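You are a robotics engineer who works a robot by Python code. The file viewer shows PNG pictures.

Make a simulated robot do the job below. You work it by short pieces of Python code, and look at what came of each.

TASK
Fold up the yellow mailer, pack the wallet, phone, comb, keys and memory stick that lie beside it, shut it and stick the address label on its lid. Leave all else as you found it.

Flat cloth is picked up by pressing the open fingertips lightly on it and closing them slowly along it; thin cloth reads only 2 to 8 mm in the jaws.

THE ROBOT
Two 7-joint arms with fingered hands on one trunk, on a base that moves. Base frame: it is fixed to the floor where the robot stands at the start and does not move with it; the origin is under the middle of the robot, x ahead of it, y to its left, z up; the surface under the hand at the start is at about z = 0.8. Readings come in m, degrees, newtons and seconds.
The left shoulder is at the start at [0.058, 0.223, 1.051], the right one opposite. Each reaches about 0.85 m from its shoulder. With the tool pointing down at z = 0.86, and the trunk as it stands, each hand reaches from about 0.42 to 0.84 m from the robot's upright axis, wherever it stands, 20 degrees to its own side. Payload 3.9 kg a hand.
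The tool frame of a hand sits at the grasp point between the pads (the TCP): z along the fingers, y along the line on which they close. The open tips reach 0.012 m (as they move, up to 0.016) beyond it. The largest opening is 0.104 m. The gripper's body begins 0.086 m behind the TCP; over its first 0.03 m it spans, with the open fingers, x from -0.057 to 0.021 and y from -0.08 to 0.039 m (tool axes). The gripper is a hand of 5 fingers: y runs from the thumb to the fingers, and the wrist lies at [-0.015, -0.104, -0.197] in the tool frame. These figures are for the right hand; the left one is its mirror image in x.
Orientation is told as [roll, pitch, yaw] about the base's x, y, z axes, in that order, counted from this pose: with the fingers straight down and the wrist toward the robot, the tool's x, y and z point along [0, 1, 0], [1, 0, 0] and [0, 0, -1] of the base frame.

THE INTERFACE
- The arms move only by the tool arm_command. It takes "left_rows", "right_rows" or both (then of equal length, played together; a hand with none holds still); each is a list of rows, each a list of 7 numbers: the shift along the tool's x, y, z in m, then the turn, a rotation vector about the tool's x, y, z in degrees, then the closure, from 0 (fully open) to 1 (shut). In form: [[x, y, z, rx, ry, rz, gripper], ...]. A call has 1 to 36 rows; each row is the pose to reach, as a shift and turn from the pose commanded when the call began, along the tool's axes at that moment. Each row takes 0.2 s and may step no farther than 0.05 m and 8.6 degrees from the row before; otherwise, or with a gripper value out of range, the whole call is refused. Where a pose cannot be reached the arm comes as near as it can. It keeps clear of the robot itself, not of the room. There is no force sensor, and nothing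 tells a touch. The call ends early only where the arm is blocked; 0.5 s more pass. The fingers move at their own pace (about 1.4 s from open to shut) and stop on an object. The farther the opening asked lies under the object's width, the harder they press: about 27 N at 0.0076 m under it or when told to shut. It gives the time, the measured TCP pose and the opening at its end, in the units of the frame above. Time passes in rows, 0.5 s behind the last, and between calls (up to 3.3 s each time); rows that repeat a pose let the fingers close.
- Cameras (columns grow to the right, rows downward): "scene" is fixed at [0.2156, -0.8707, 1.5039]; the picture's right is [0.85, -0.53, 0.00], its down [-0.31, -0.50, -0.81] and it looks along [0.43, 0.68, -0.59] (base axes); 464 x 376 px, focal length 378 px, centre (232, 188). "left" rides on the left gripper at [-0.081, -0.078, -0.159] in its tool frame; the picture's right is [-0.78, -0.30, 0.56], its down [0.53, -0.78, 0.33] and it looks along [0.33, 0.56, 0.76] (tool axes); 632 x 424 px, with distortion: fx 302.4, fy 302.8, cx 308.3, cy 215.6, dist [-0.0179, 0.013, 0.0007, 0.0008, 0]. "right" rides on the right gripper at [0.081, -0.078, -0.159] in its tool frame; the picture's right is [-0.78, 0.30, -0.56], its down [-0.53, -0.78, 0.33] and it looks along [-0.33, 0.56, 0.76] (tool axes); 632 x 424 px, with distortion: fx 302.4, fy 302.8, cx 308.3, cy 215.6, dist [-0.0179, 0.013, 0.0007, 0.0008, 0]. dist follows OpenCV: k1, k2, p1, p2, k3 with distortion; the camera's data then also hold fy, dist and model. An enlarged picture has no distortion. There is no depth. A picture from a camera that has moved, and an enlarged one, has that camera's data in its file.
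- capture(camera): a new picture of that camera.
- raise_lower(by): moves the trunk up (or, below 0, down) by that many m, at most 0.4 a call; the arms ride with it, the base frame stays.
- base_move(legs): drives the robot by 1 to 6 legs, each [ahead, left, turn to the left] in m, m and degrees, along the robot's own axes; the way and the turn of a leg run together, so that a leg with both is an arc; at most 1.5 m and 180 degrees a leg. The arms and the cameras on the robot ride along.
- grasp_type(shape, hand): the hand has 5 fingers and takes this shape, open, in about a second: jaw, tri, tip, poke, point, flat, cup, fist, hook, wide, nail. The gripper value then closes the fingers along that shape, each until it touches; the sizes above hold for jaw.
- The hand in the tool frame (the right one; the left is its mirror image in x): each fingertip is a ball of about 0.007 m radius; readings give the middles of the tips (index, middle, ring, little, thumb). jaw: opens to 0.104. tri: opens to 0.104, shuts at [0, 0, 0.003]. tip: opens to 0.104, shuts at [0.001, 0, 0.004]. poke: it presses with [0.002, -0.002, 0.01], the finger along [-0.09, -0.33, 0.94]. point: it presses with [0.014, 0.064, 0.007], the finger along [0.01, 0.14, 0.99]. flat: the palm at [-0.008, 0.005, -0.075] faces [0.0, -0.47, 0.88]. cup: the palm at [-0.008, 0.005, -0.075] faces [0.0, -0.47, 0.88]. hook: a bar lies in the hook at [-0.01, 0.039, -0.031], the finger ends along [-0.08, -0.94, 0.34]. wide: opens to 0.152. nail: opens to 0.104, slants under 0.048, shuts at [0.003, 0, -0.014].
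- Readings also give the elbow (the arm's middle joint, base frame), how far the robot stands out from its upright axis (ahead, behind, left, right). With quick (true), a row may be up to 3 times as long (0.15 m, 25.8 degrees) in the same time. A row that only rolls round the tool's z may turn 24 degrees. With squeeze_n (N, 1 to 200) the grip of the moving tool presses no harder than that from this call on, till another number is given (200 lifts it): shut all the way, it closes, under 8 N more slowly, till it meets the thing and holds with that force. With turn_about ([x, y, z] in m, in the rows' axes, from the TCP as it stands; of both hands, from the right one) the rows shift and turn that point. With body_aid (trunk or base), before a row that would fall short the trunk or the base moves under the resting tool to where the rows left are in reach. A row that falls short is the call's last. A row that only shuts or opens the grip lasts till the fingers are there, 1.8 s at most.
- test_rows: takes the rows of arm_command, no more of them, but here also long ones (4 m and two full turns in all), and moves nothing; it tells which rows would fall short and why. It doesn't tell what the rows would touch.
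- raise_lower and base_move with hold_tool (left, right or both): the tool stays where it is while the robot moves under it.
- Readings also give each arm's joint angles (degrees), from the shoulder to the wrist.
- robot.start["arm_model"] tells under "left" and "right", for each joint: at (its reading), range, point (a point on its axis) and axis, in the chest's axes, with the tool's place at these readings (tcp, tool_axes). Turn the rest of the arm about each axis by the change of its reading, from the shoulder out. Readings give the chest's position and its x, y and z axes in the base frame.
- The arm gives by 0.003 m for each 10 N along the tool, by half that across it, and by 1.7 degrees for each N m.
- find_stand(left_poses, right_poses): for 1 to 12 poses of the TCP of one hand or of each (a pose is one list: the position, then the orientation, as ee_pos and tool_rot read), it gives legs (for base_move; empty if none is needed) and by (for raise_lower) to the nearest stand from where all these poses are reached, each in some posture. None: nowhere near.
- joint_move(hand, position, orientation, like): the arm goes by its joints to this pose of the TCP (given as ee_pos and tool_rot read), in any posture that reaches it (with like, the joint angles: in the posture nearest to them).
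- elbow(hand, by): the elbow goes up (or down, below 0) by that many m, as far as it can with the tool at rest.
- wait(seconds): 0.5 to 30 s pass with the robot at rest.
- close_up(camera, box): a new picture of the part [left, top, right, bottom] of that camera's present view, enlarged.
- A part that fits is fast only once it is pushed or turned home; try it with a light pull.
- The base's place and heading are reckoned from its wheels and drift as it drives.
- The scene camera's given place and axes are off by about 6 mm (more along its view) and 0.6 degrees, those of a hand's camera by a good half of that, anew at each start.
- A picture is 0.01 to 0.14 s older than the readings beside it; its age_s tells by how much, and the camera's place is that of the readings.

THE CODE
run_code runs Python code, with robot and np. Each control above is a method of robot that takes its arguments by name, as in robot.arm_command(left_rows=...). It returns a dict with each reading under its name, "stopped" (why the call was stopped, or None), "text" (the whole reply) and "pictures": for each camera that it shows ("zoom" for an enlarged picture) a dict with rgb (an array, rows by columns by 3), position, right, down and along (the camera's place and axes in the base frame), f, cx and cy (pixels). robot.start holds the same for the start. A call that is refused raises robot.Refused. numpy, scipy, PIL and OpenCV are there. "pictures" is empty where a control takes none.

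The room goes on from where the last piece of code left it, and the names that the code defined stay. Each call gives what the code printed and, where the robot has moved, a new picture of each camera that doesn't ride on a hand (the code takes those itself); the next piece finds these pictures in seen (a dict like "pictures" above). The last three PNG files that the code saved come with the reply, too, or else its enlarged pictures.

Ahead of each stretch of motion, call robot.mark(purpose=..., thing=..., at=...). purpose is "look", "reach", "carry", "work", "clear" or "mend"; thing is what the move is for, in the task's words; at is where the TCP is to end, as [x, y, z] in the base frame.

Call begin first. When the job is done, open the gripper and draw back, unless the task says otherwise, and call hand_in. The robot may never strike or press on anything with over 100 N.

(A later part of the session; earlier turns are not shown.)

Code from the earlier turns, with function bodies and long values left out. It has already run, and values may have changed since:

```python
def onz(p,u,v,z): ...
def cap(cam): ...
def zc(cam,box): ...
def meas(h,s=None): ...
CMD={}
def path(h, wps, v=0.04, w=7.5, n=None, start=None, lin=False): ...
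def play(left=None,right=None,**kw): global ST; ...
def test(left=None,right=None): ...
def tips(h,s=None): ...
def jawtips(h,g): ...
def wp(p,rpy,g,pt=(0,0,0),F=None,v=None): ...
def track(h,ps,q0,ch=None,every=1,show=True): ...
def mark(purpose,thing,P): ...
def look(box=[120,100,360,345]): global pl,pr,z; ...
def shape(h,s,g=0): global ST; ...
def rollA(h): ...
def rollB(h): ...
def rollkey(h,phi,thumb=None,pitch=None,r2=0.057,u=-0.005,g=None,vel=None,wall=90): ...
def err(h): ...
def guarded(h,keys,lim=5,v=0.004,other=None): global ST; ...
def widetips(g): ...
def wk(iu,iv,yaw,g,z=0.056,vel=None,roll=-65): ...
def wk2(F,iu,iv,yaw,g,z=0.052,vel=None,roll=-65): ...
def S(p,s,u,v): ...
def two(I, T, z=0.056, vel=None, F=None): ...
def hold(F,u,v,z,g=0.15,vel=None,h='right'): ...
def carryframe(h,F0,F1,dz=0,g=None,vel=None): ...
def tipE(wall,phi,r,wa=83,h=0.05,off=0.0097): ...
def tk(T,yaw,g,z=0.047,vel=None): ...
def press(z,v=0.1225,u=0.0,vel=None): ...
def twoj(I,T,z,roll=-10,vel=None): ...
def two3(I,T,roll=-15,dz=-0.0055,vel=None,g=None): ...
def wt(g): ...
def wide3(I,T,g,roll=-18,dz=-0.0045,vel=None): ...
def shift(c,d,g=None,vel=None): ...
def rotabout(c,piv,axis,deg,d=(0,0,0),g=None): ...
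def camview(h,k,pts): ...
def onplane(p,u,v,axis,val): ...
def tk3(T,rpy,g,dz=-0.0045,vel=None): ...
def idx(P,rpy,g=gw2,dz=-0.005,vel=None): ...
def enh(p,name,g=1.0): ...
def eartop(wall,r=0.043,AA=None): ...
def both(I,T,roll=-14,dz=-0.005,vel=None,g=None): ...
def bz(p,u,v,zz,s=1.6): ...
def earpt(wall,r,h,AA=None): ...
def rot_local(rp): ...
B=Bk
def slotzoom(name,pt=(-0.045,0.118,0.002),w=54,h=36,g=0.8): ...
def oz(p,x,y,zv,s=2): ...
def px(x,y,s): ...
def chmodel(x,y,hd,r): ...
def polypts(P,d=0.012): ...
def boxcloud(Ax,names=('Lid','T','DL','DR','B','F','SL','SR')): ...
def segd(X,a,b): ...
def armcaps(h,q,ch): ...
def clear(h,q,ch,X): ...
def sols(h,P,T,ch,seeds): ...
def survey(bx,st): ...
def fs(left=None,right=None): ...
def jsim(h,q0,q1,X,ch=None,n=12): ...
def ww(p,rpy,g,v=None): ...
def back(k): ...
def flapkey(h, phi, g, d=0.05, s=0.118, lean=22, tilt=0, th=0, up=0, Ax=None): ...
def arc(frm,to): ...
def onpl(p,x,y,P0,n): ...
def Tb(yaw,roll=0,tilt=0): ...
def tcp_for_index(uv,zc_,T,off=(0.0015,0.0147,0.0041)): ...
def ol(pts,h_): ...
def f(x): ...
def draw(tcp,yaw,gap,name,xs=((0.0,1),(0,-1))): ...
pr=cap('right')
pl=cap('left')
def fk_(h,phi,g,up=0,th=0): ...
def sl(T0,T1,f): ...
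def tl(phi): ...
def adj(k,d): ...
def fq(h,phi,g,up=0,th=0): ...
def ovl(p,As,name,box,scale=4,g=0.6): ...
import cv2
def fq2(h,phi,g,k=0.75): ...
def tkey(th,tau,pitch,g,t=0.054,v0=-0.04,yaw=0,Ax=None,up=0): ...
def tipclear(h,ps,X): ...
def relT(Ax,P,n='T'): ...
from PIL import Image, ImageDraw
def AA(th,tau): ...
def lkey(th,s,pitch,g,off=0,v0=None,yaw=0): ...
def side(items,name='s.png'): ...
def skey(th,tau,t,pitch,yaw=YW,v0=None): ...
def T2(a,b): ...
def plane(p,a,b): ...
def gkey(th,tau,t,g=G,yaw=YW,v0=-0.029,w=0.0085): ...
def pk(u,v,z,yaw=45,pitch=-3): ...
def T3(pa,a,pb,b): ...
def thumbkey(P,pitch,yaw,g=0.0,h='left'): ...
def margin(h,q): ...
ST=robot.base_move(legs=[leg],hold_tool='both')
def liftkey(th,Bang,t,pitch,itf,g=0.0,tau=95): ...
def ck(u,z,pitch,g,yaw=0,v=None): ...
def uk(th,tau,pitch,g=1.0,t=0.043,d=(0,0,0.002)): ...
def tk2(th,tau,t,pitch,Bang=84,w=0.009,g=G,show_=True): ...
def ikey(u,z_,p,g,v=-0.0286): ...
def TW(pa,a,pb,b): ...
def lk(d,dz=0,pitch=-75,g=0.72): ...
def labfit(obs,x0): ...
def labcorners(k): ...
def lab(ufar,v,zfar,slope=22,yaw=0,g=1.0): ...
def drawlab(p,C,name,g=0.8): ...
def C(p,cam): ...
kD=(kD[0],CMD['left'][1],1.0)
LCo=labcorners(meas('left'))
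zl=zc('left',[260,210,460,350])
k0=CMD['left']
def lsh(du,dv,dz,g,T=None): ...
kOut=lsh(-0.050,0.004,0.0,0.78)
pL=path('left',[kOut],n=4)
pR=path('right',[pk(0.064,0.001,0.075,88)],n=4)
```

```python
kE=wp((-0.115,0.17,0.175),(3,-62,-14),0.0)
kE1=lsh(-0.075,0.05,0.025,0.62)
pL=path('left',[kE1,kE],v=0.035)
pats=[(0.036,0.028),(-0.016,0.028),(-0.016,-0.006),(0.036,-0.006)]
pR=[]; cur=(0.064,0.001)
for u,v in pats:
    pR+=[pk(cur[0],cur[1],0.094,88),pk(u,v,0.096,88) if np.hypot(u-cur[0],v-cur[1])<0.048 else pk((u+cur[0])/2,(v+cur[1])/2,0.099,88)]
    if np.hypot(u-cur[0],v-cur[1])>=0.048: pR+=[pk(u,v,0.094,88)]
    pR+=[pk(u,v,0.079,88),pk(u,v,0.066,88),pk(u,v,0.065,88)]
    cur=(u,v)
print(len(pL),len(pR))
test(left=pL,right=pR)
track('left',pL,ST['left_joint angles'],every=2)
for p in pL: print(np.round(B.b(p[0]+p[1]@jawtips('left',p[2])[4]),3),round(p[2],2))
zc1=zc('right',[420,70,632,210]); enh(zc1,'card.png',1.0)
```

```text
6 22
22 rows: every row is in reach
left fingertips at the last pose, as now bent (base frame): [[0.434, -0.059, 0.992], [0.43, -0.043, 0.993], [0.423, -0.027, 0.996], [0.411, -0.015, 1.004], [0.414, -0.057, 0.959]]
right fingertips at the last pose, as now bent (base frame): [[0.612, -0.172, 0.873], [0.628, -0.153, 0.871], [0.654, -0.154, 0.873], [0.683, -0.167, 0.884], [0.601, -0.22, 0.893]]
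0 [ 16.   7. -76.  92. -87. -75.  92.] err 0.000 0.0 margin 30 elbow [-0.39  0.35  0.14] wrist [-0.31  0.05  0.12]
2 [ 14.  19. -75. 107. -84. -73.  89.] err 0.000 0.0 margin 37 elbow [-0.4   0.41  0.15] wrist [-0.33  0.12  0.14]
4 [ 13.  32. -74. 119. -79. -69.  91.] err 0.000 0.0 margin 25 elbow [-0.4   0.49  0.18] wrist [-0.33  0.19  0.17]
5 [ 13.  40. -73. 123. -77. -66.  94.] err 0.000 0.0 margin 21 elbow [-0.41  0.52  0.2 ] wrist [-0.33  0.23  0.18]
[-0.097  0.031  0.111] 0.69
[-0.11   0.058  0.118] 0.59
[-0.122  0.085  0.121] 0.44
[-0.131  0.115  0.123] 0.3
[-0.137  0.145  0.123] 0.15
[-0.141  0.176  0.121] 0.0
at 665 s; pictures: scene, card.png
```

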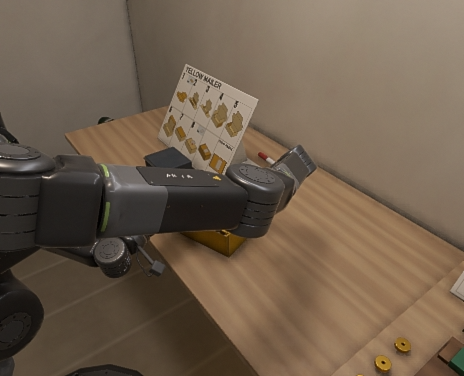

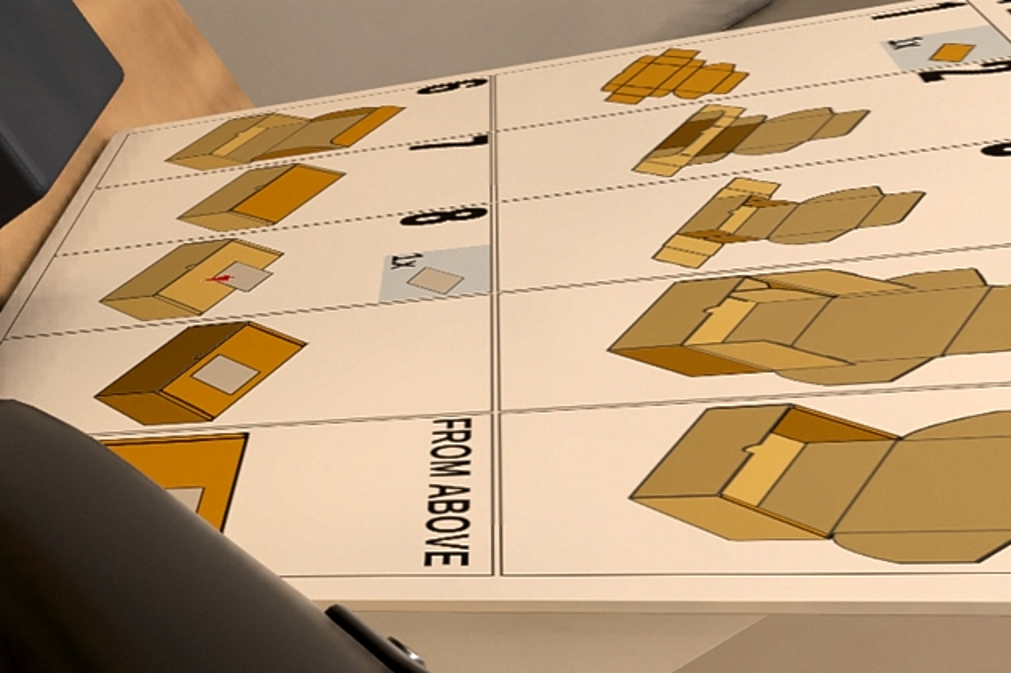

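```python
mark('work','address label',pR[-1][0])
play(left=pL,right=pR)
look()
print(np.round([B.b(t) for t in tips('right')],3))
enh(pl,'l.png',0.7); enh(pr,'r.png',0.8)
```

```text
["left joints allow a turn about the tool's z of: [230.0, -100.0]", "right joints allow a turn about the tool's z of: [40.0, -30.0]"]
t 671.0
left box [-0.1172  0.1723  0.1732] rpy [  3.6 -62.2 -14.5] err mm [-2.2  2.3 -1.8] deg 0.3 gap 0.1031 q [ 13.  40. -73. 124. -77. -66.  94.]
right box [ 0.0218 -0.1069  0.0481] rpy [-0.8 -5.5 88. ] err mm [-0.2  3.2  8.7] deg 2.6 gap 0.0961 q [ 64.  34. -82.  52. 122. -64. -90.]
[[ 0.012 -0.013  0.081]
 [ 0.036 -0.002  0.081]
 [ 0.058 -0.013  0.082]
 [ 0.078 -0.038  0.093]
 [-0.018 -0.053  0.1  ]]
at 671 s; pictures: scene, l.png, r.png
```

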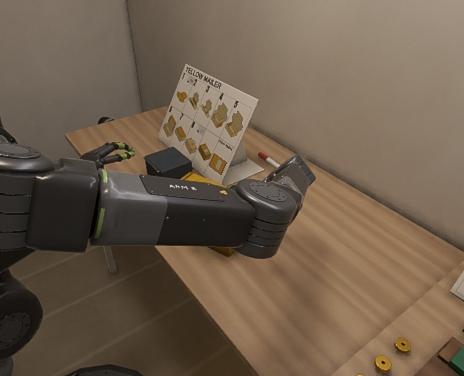

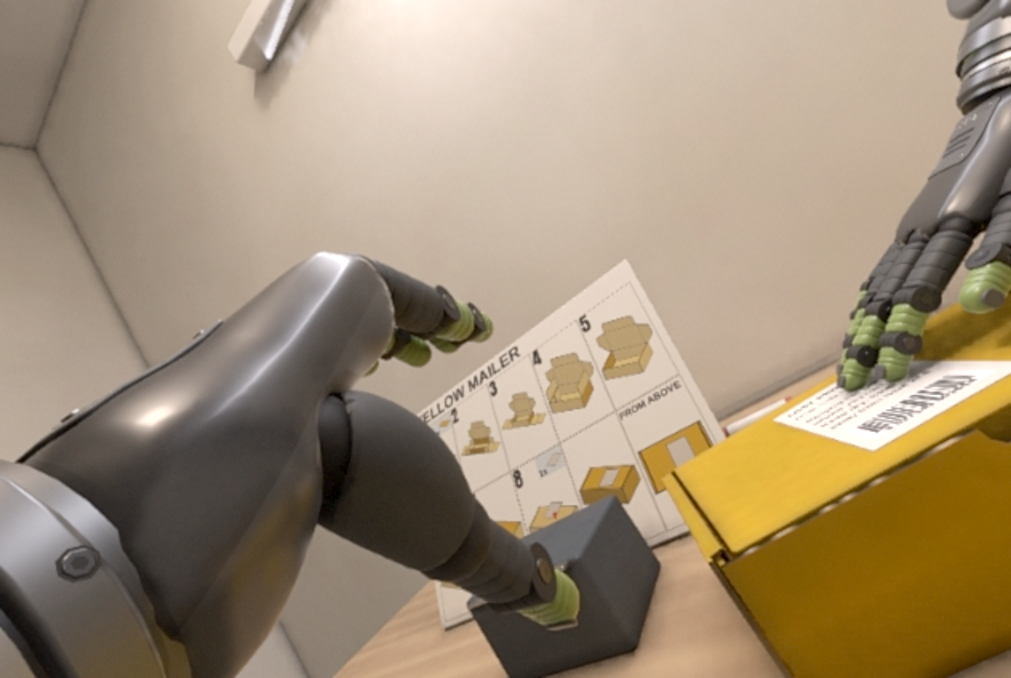

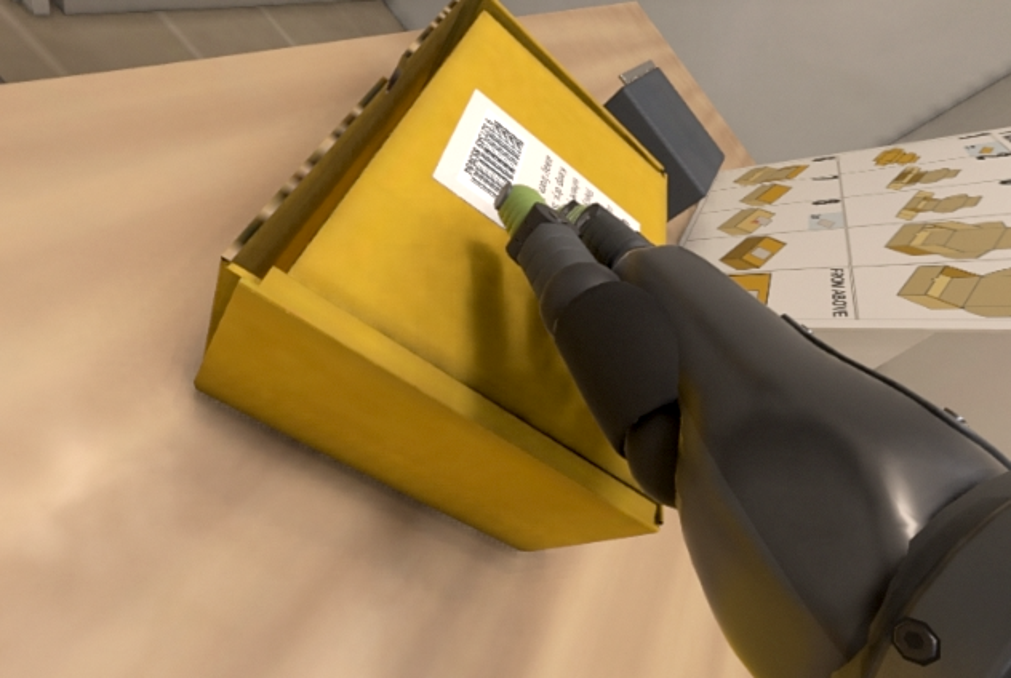

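```python
kF=pk(-0.035,-0.175,0.150,70)
pR=[pk(0.036,-0.006,0.085,88),pk(0.036,-0.008,0.108,88)]
pR+=path('right',[pk(0.020,-0.06,0.138,83),kF],v=0.038,start=pR[-1])
test(right=pR)
mark('clear','yellow mailer',kF[0])
play(right=pR)
look()
enh(pl,'l.png',0.7); enh(pr,'r.png',0.8)
z2=zc('scene',[140,140,290,262]); enh(z2,'z.png',0.8)
```

```text
8 rows: every row is in reach
right fingertips at the last pose, as now bent (base frame): [[0.611, -0.349, 0.957], [0.634, -0.336, 0.956], [0.656, -0.344, 0.957], [0.68, -0.366, 0.969], [0.585, -0.392, 0.978]]
["right joints allow a turn about the tool's z of: [40.0, -120.0]"]
t 673.6
left box [-0.1185  0.1705  0.1729] rpy [  3.6 -62.  -14.6] err mm [-3.5  0.5 -2.1] deg 0.3 gap 0.1031 q [ 13.  40. -73. 124. -77. -66.  94.]
right box [-0.0807 -0.2683  0.1229] rpy [-0.2 -3.3 70. ] err mm [-0.2  1.4 -1.5] deg 0.4 gap 0.0961 q [ 64.  70. -81.  84. 124. -57. -76.]
at 674 s; pictures: scene, l.png, r.png, z.png
```

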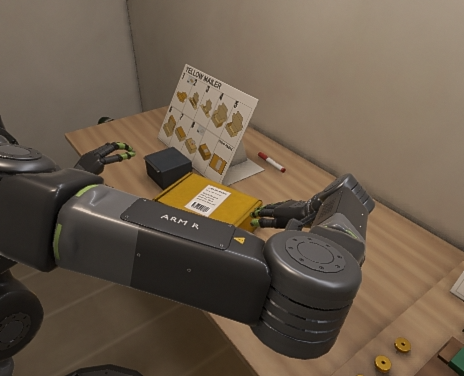

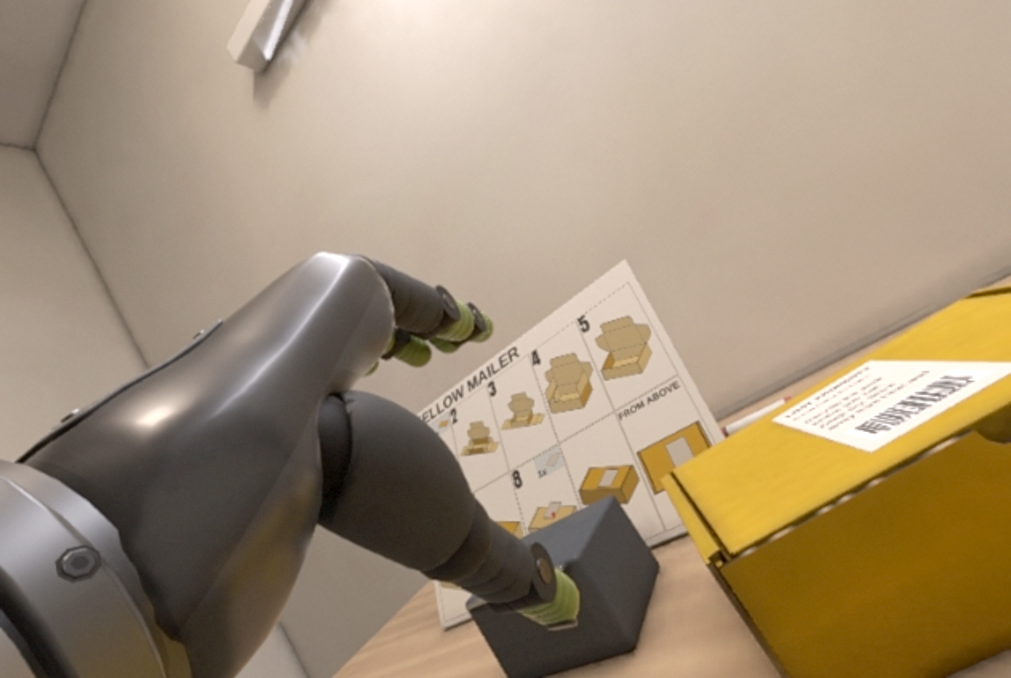

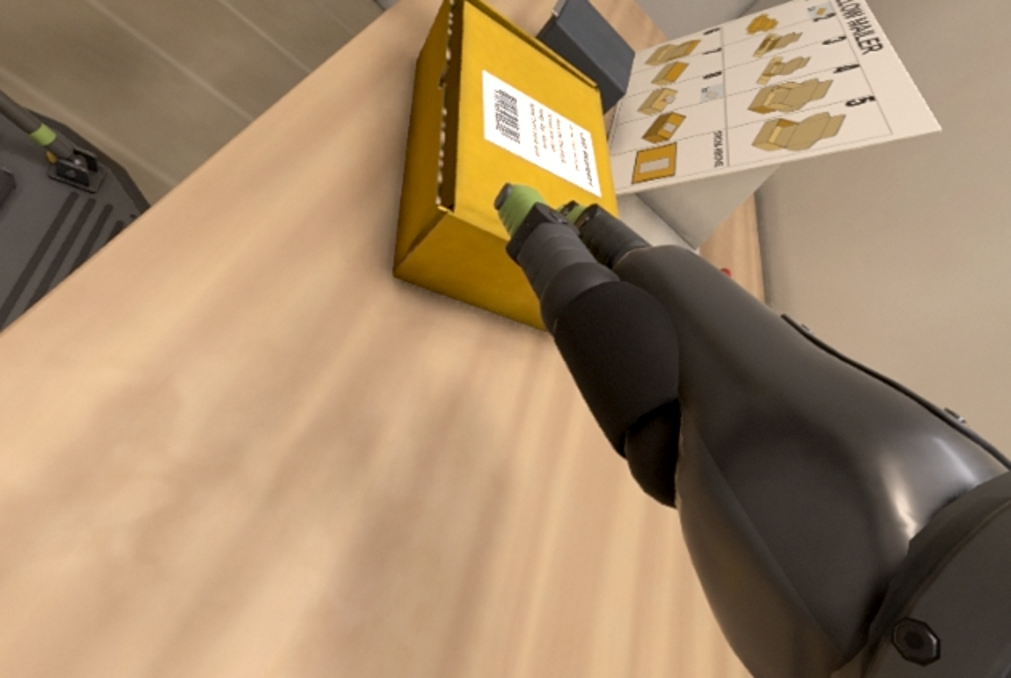

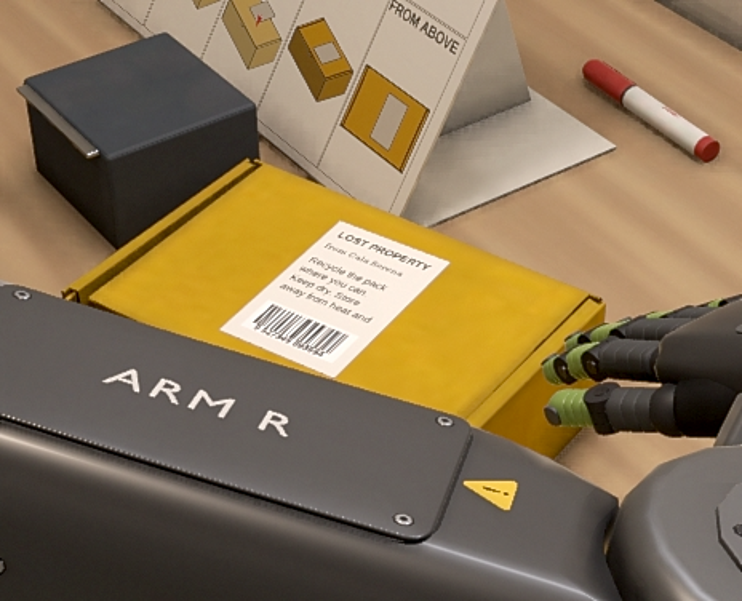

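```python
zr=zc('right',[215,0,425,190]); enh(zr,'zr.png',0.8)
zl=zc('left',[400,160,632,424]); enh(zl,'zl.png',0.6)
s0=robot.start['pictures']['scene']['rgb']; s1=cap('scene')['rgb']
Image.fromarray(cv2.resize(np.hstack([s0,s1]),None,fx=1.5,fy=1.5,interpolation=cv2.INTER_CUBIC)).save('cmp.png')
```

```text
at 674 s; pictures: zr.png, zl.png, cmp.png
```

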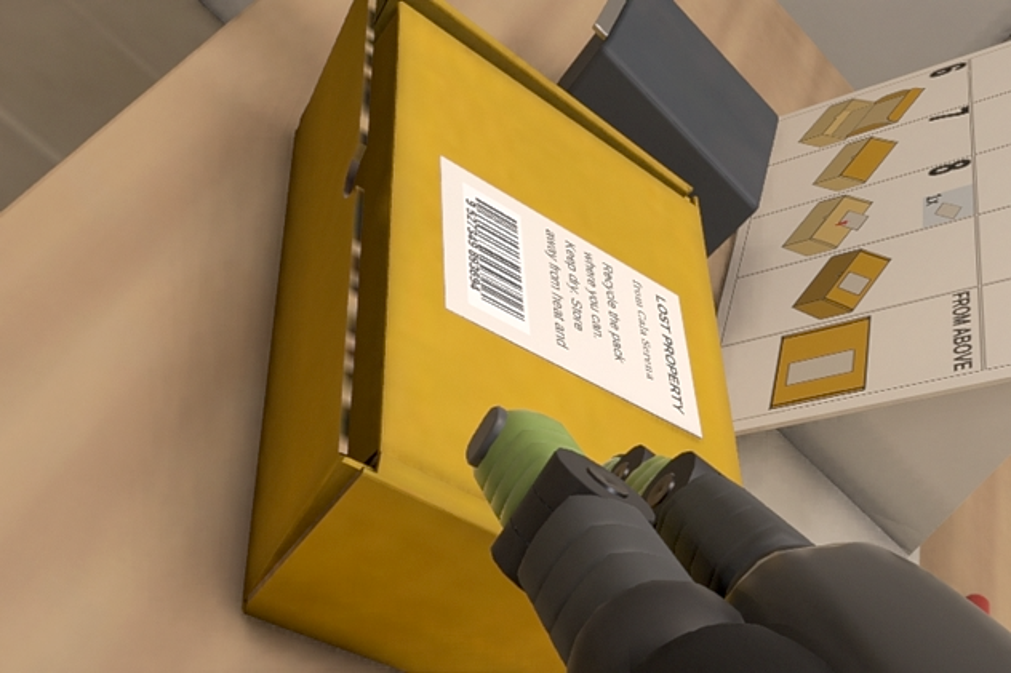

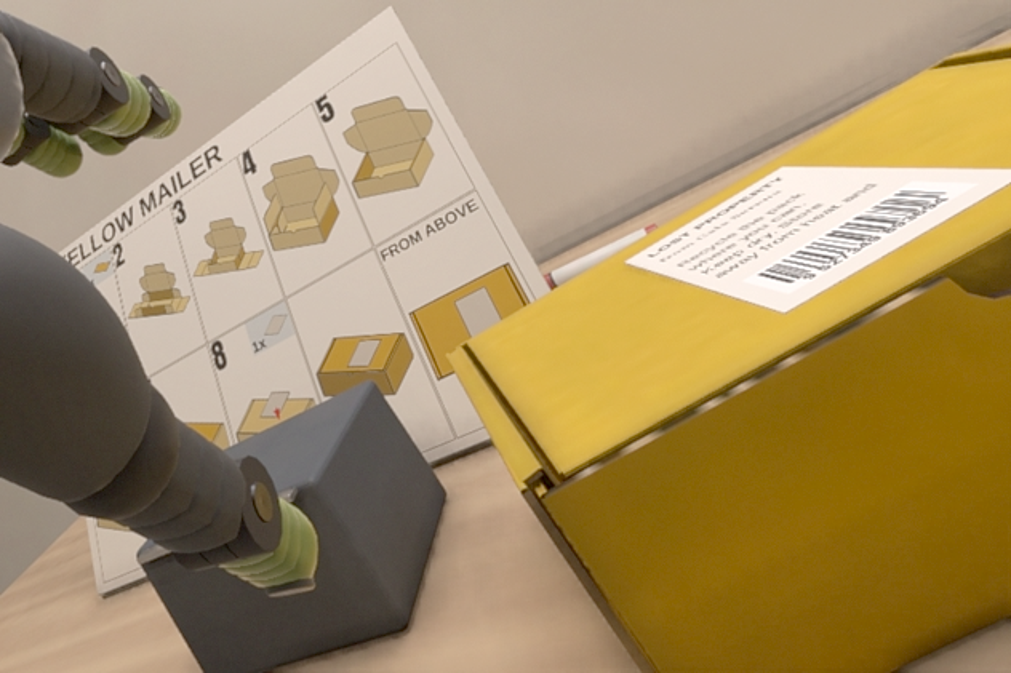

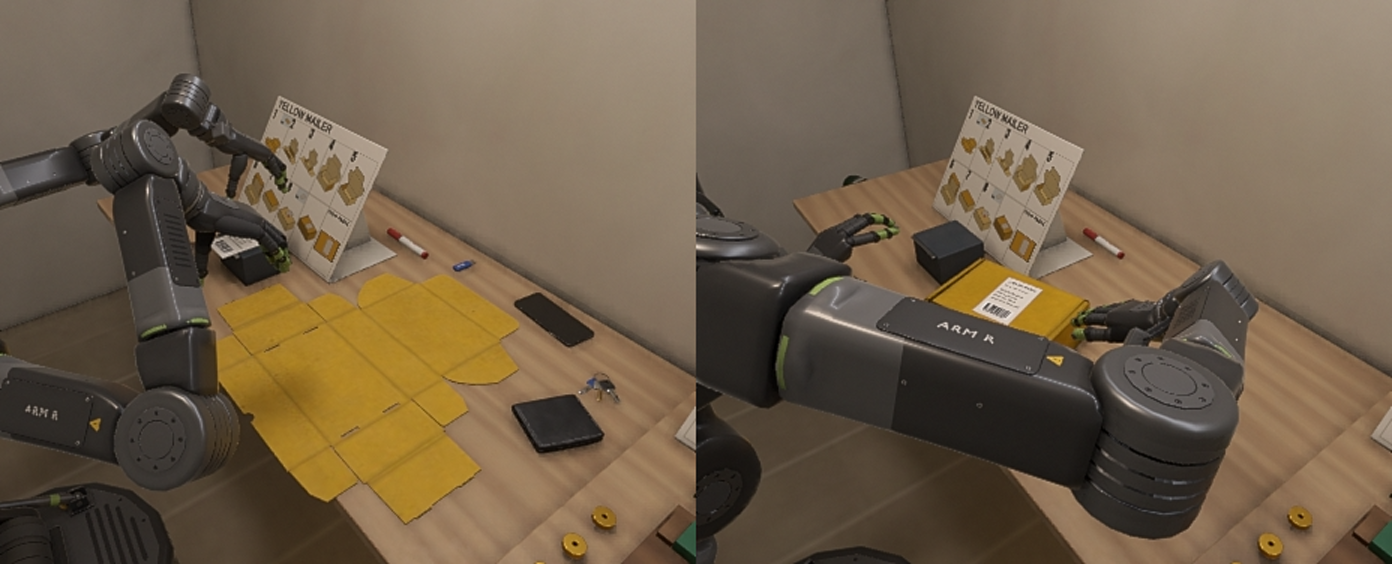

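```python
for n,a,b in [('label near-left',(783,313),(441,156)),('label far-left',(624,261),(678,295)),('label far-right',(781,167),(701,437)),('label near-right',(1018,170),(446,308)),('lid front-left',(564,476),(399,3)),('lid hinge-left',(468,346),(690,199))]:
    P,e_=T3(zl,a,zr,b); print(n,P,e_)
for n,q,zz in [('lid front edge right',(381,452),0.075),('front wall top right',(340,452),0.076),('front wall foot right',(244,610),0.0),('front wall foot left',(296,135),0.0),('hinge right-ish',(738,470),0.078)]:
    print(n,np.round(B.b(onz(zr,*px(*q,1.6),0.8036+zz)),4))
print(np.round([B.b(t) for t in tips('left')],3)); print(np.round([B.b(t) for t in tips('right')],3))
```

```text
label near-left [-0.0466  0.041   0.0731] [0.0, 0.0]
label far-left [0.0668 0.0427 0.078 ] [0.0, 0.0]
label far-right [ 0.0681 -0.0328  0.0775] [0.0001, 0.0001]
label near-right [-0.0446 -0.034   0.0733] [0.0007, 0.0007]
lid front-left [-0.0634  0.1209  0.0711] [0.0003, 0.0003]
lid hinge-left [0.0869 0.1193 0.0766] [0.0004, 0.0004]
lid front edge right [-0.0693 -0.1098  0.075 ]
front wall top right [-0.0826 -0.1175  0.076 ]
front wall foot right [-0.0752 -0.1219  0.    ]
front wall foot left [-0.0712  0.1244  0.    ]
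hinge right-ish [ 0.0867 -0.0399  0.078 ]
[[-0.091  0.157  0.218]
 [-0.087  0.173  0.224]
 [-0.087  0.19   0.225]
 [-0.1    0.209  0.233]
 [-0.143  0.177  0.12 ]]
[[-0.06  -0.175  0.152]
 [-0.036 -0.173  0.148]
 [-0.017 -0.19   0.153]
 [-0.005 -0.219  0.164]
 [-0.101 -0.203  0.173]]
at 674 s; pictures: none, as the robot has not moved
```

Request:
hand_in()

```text
Handed in.
```

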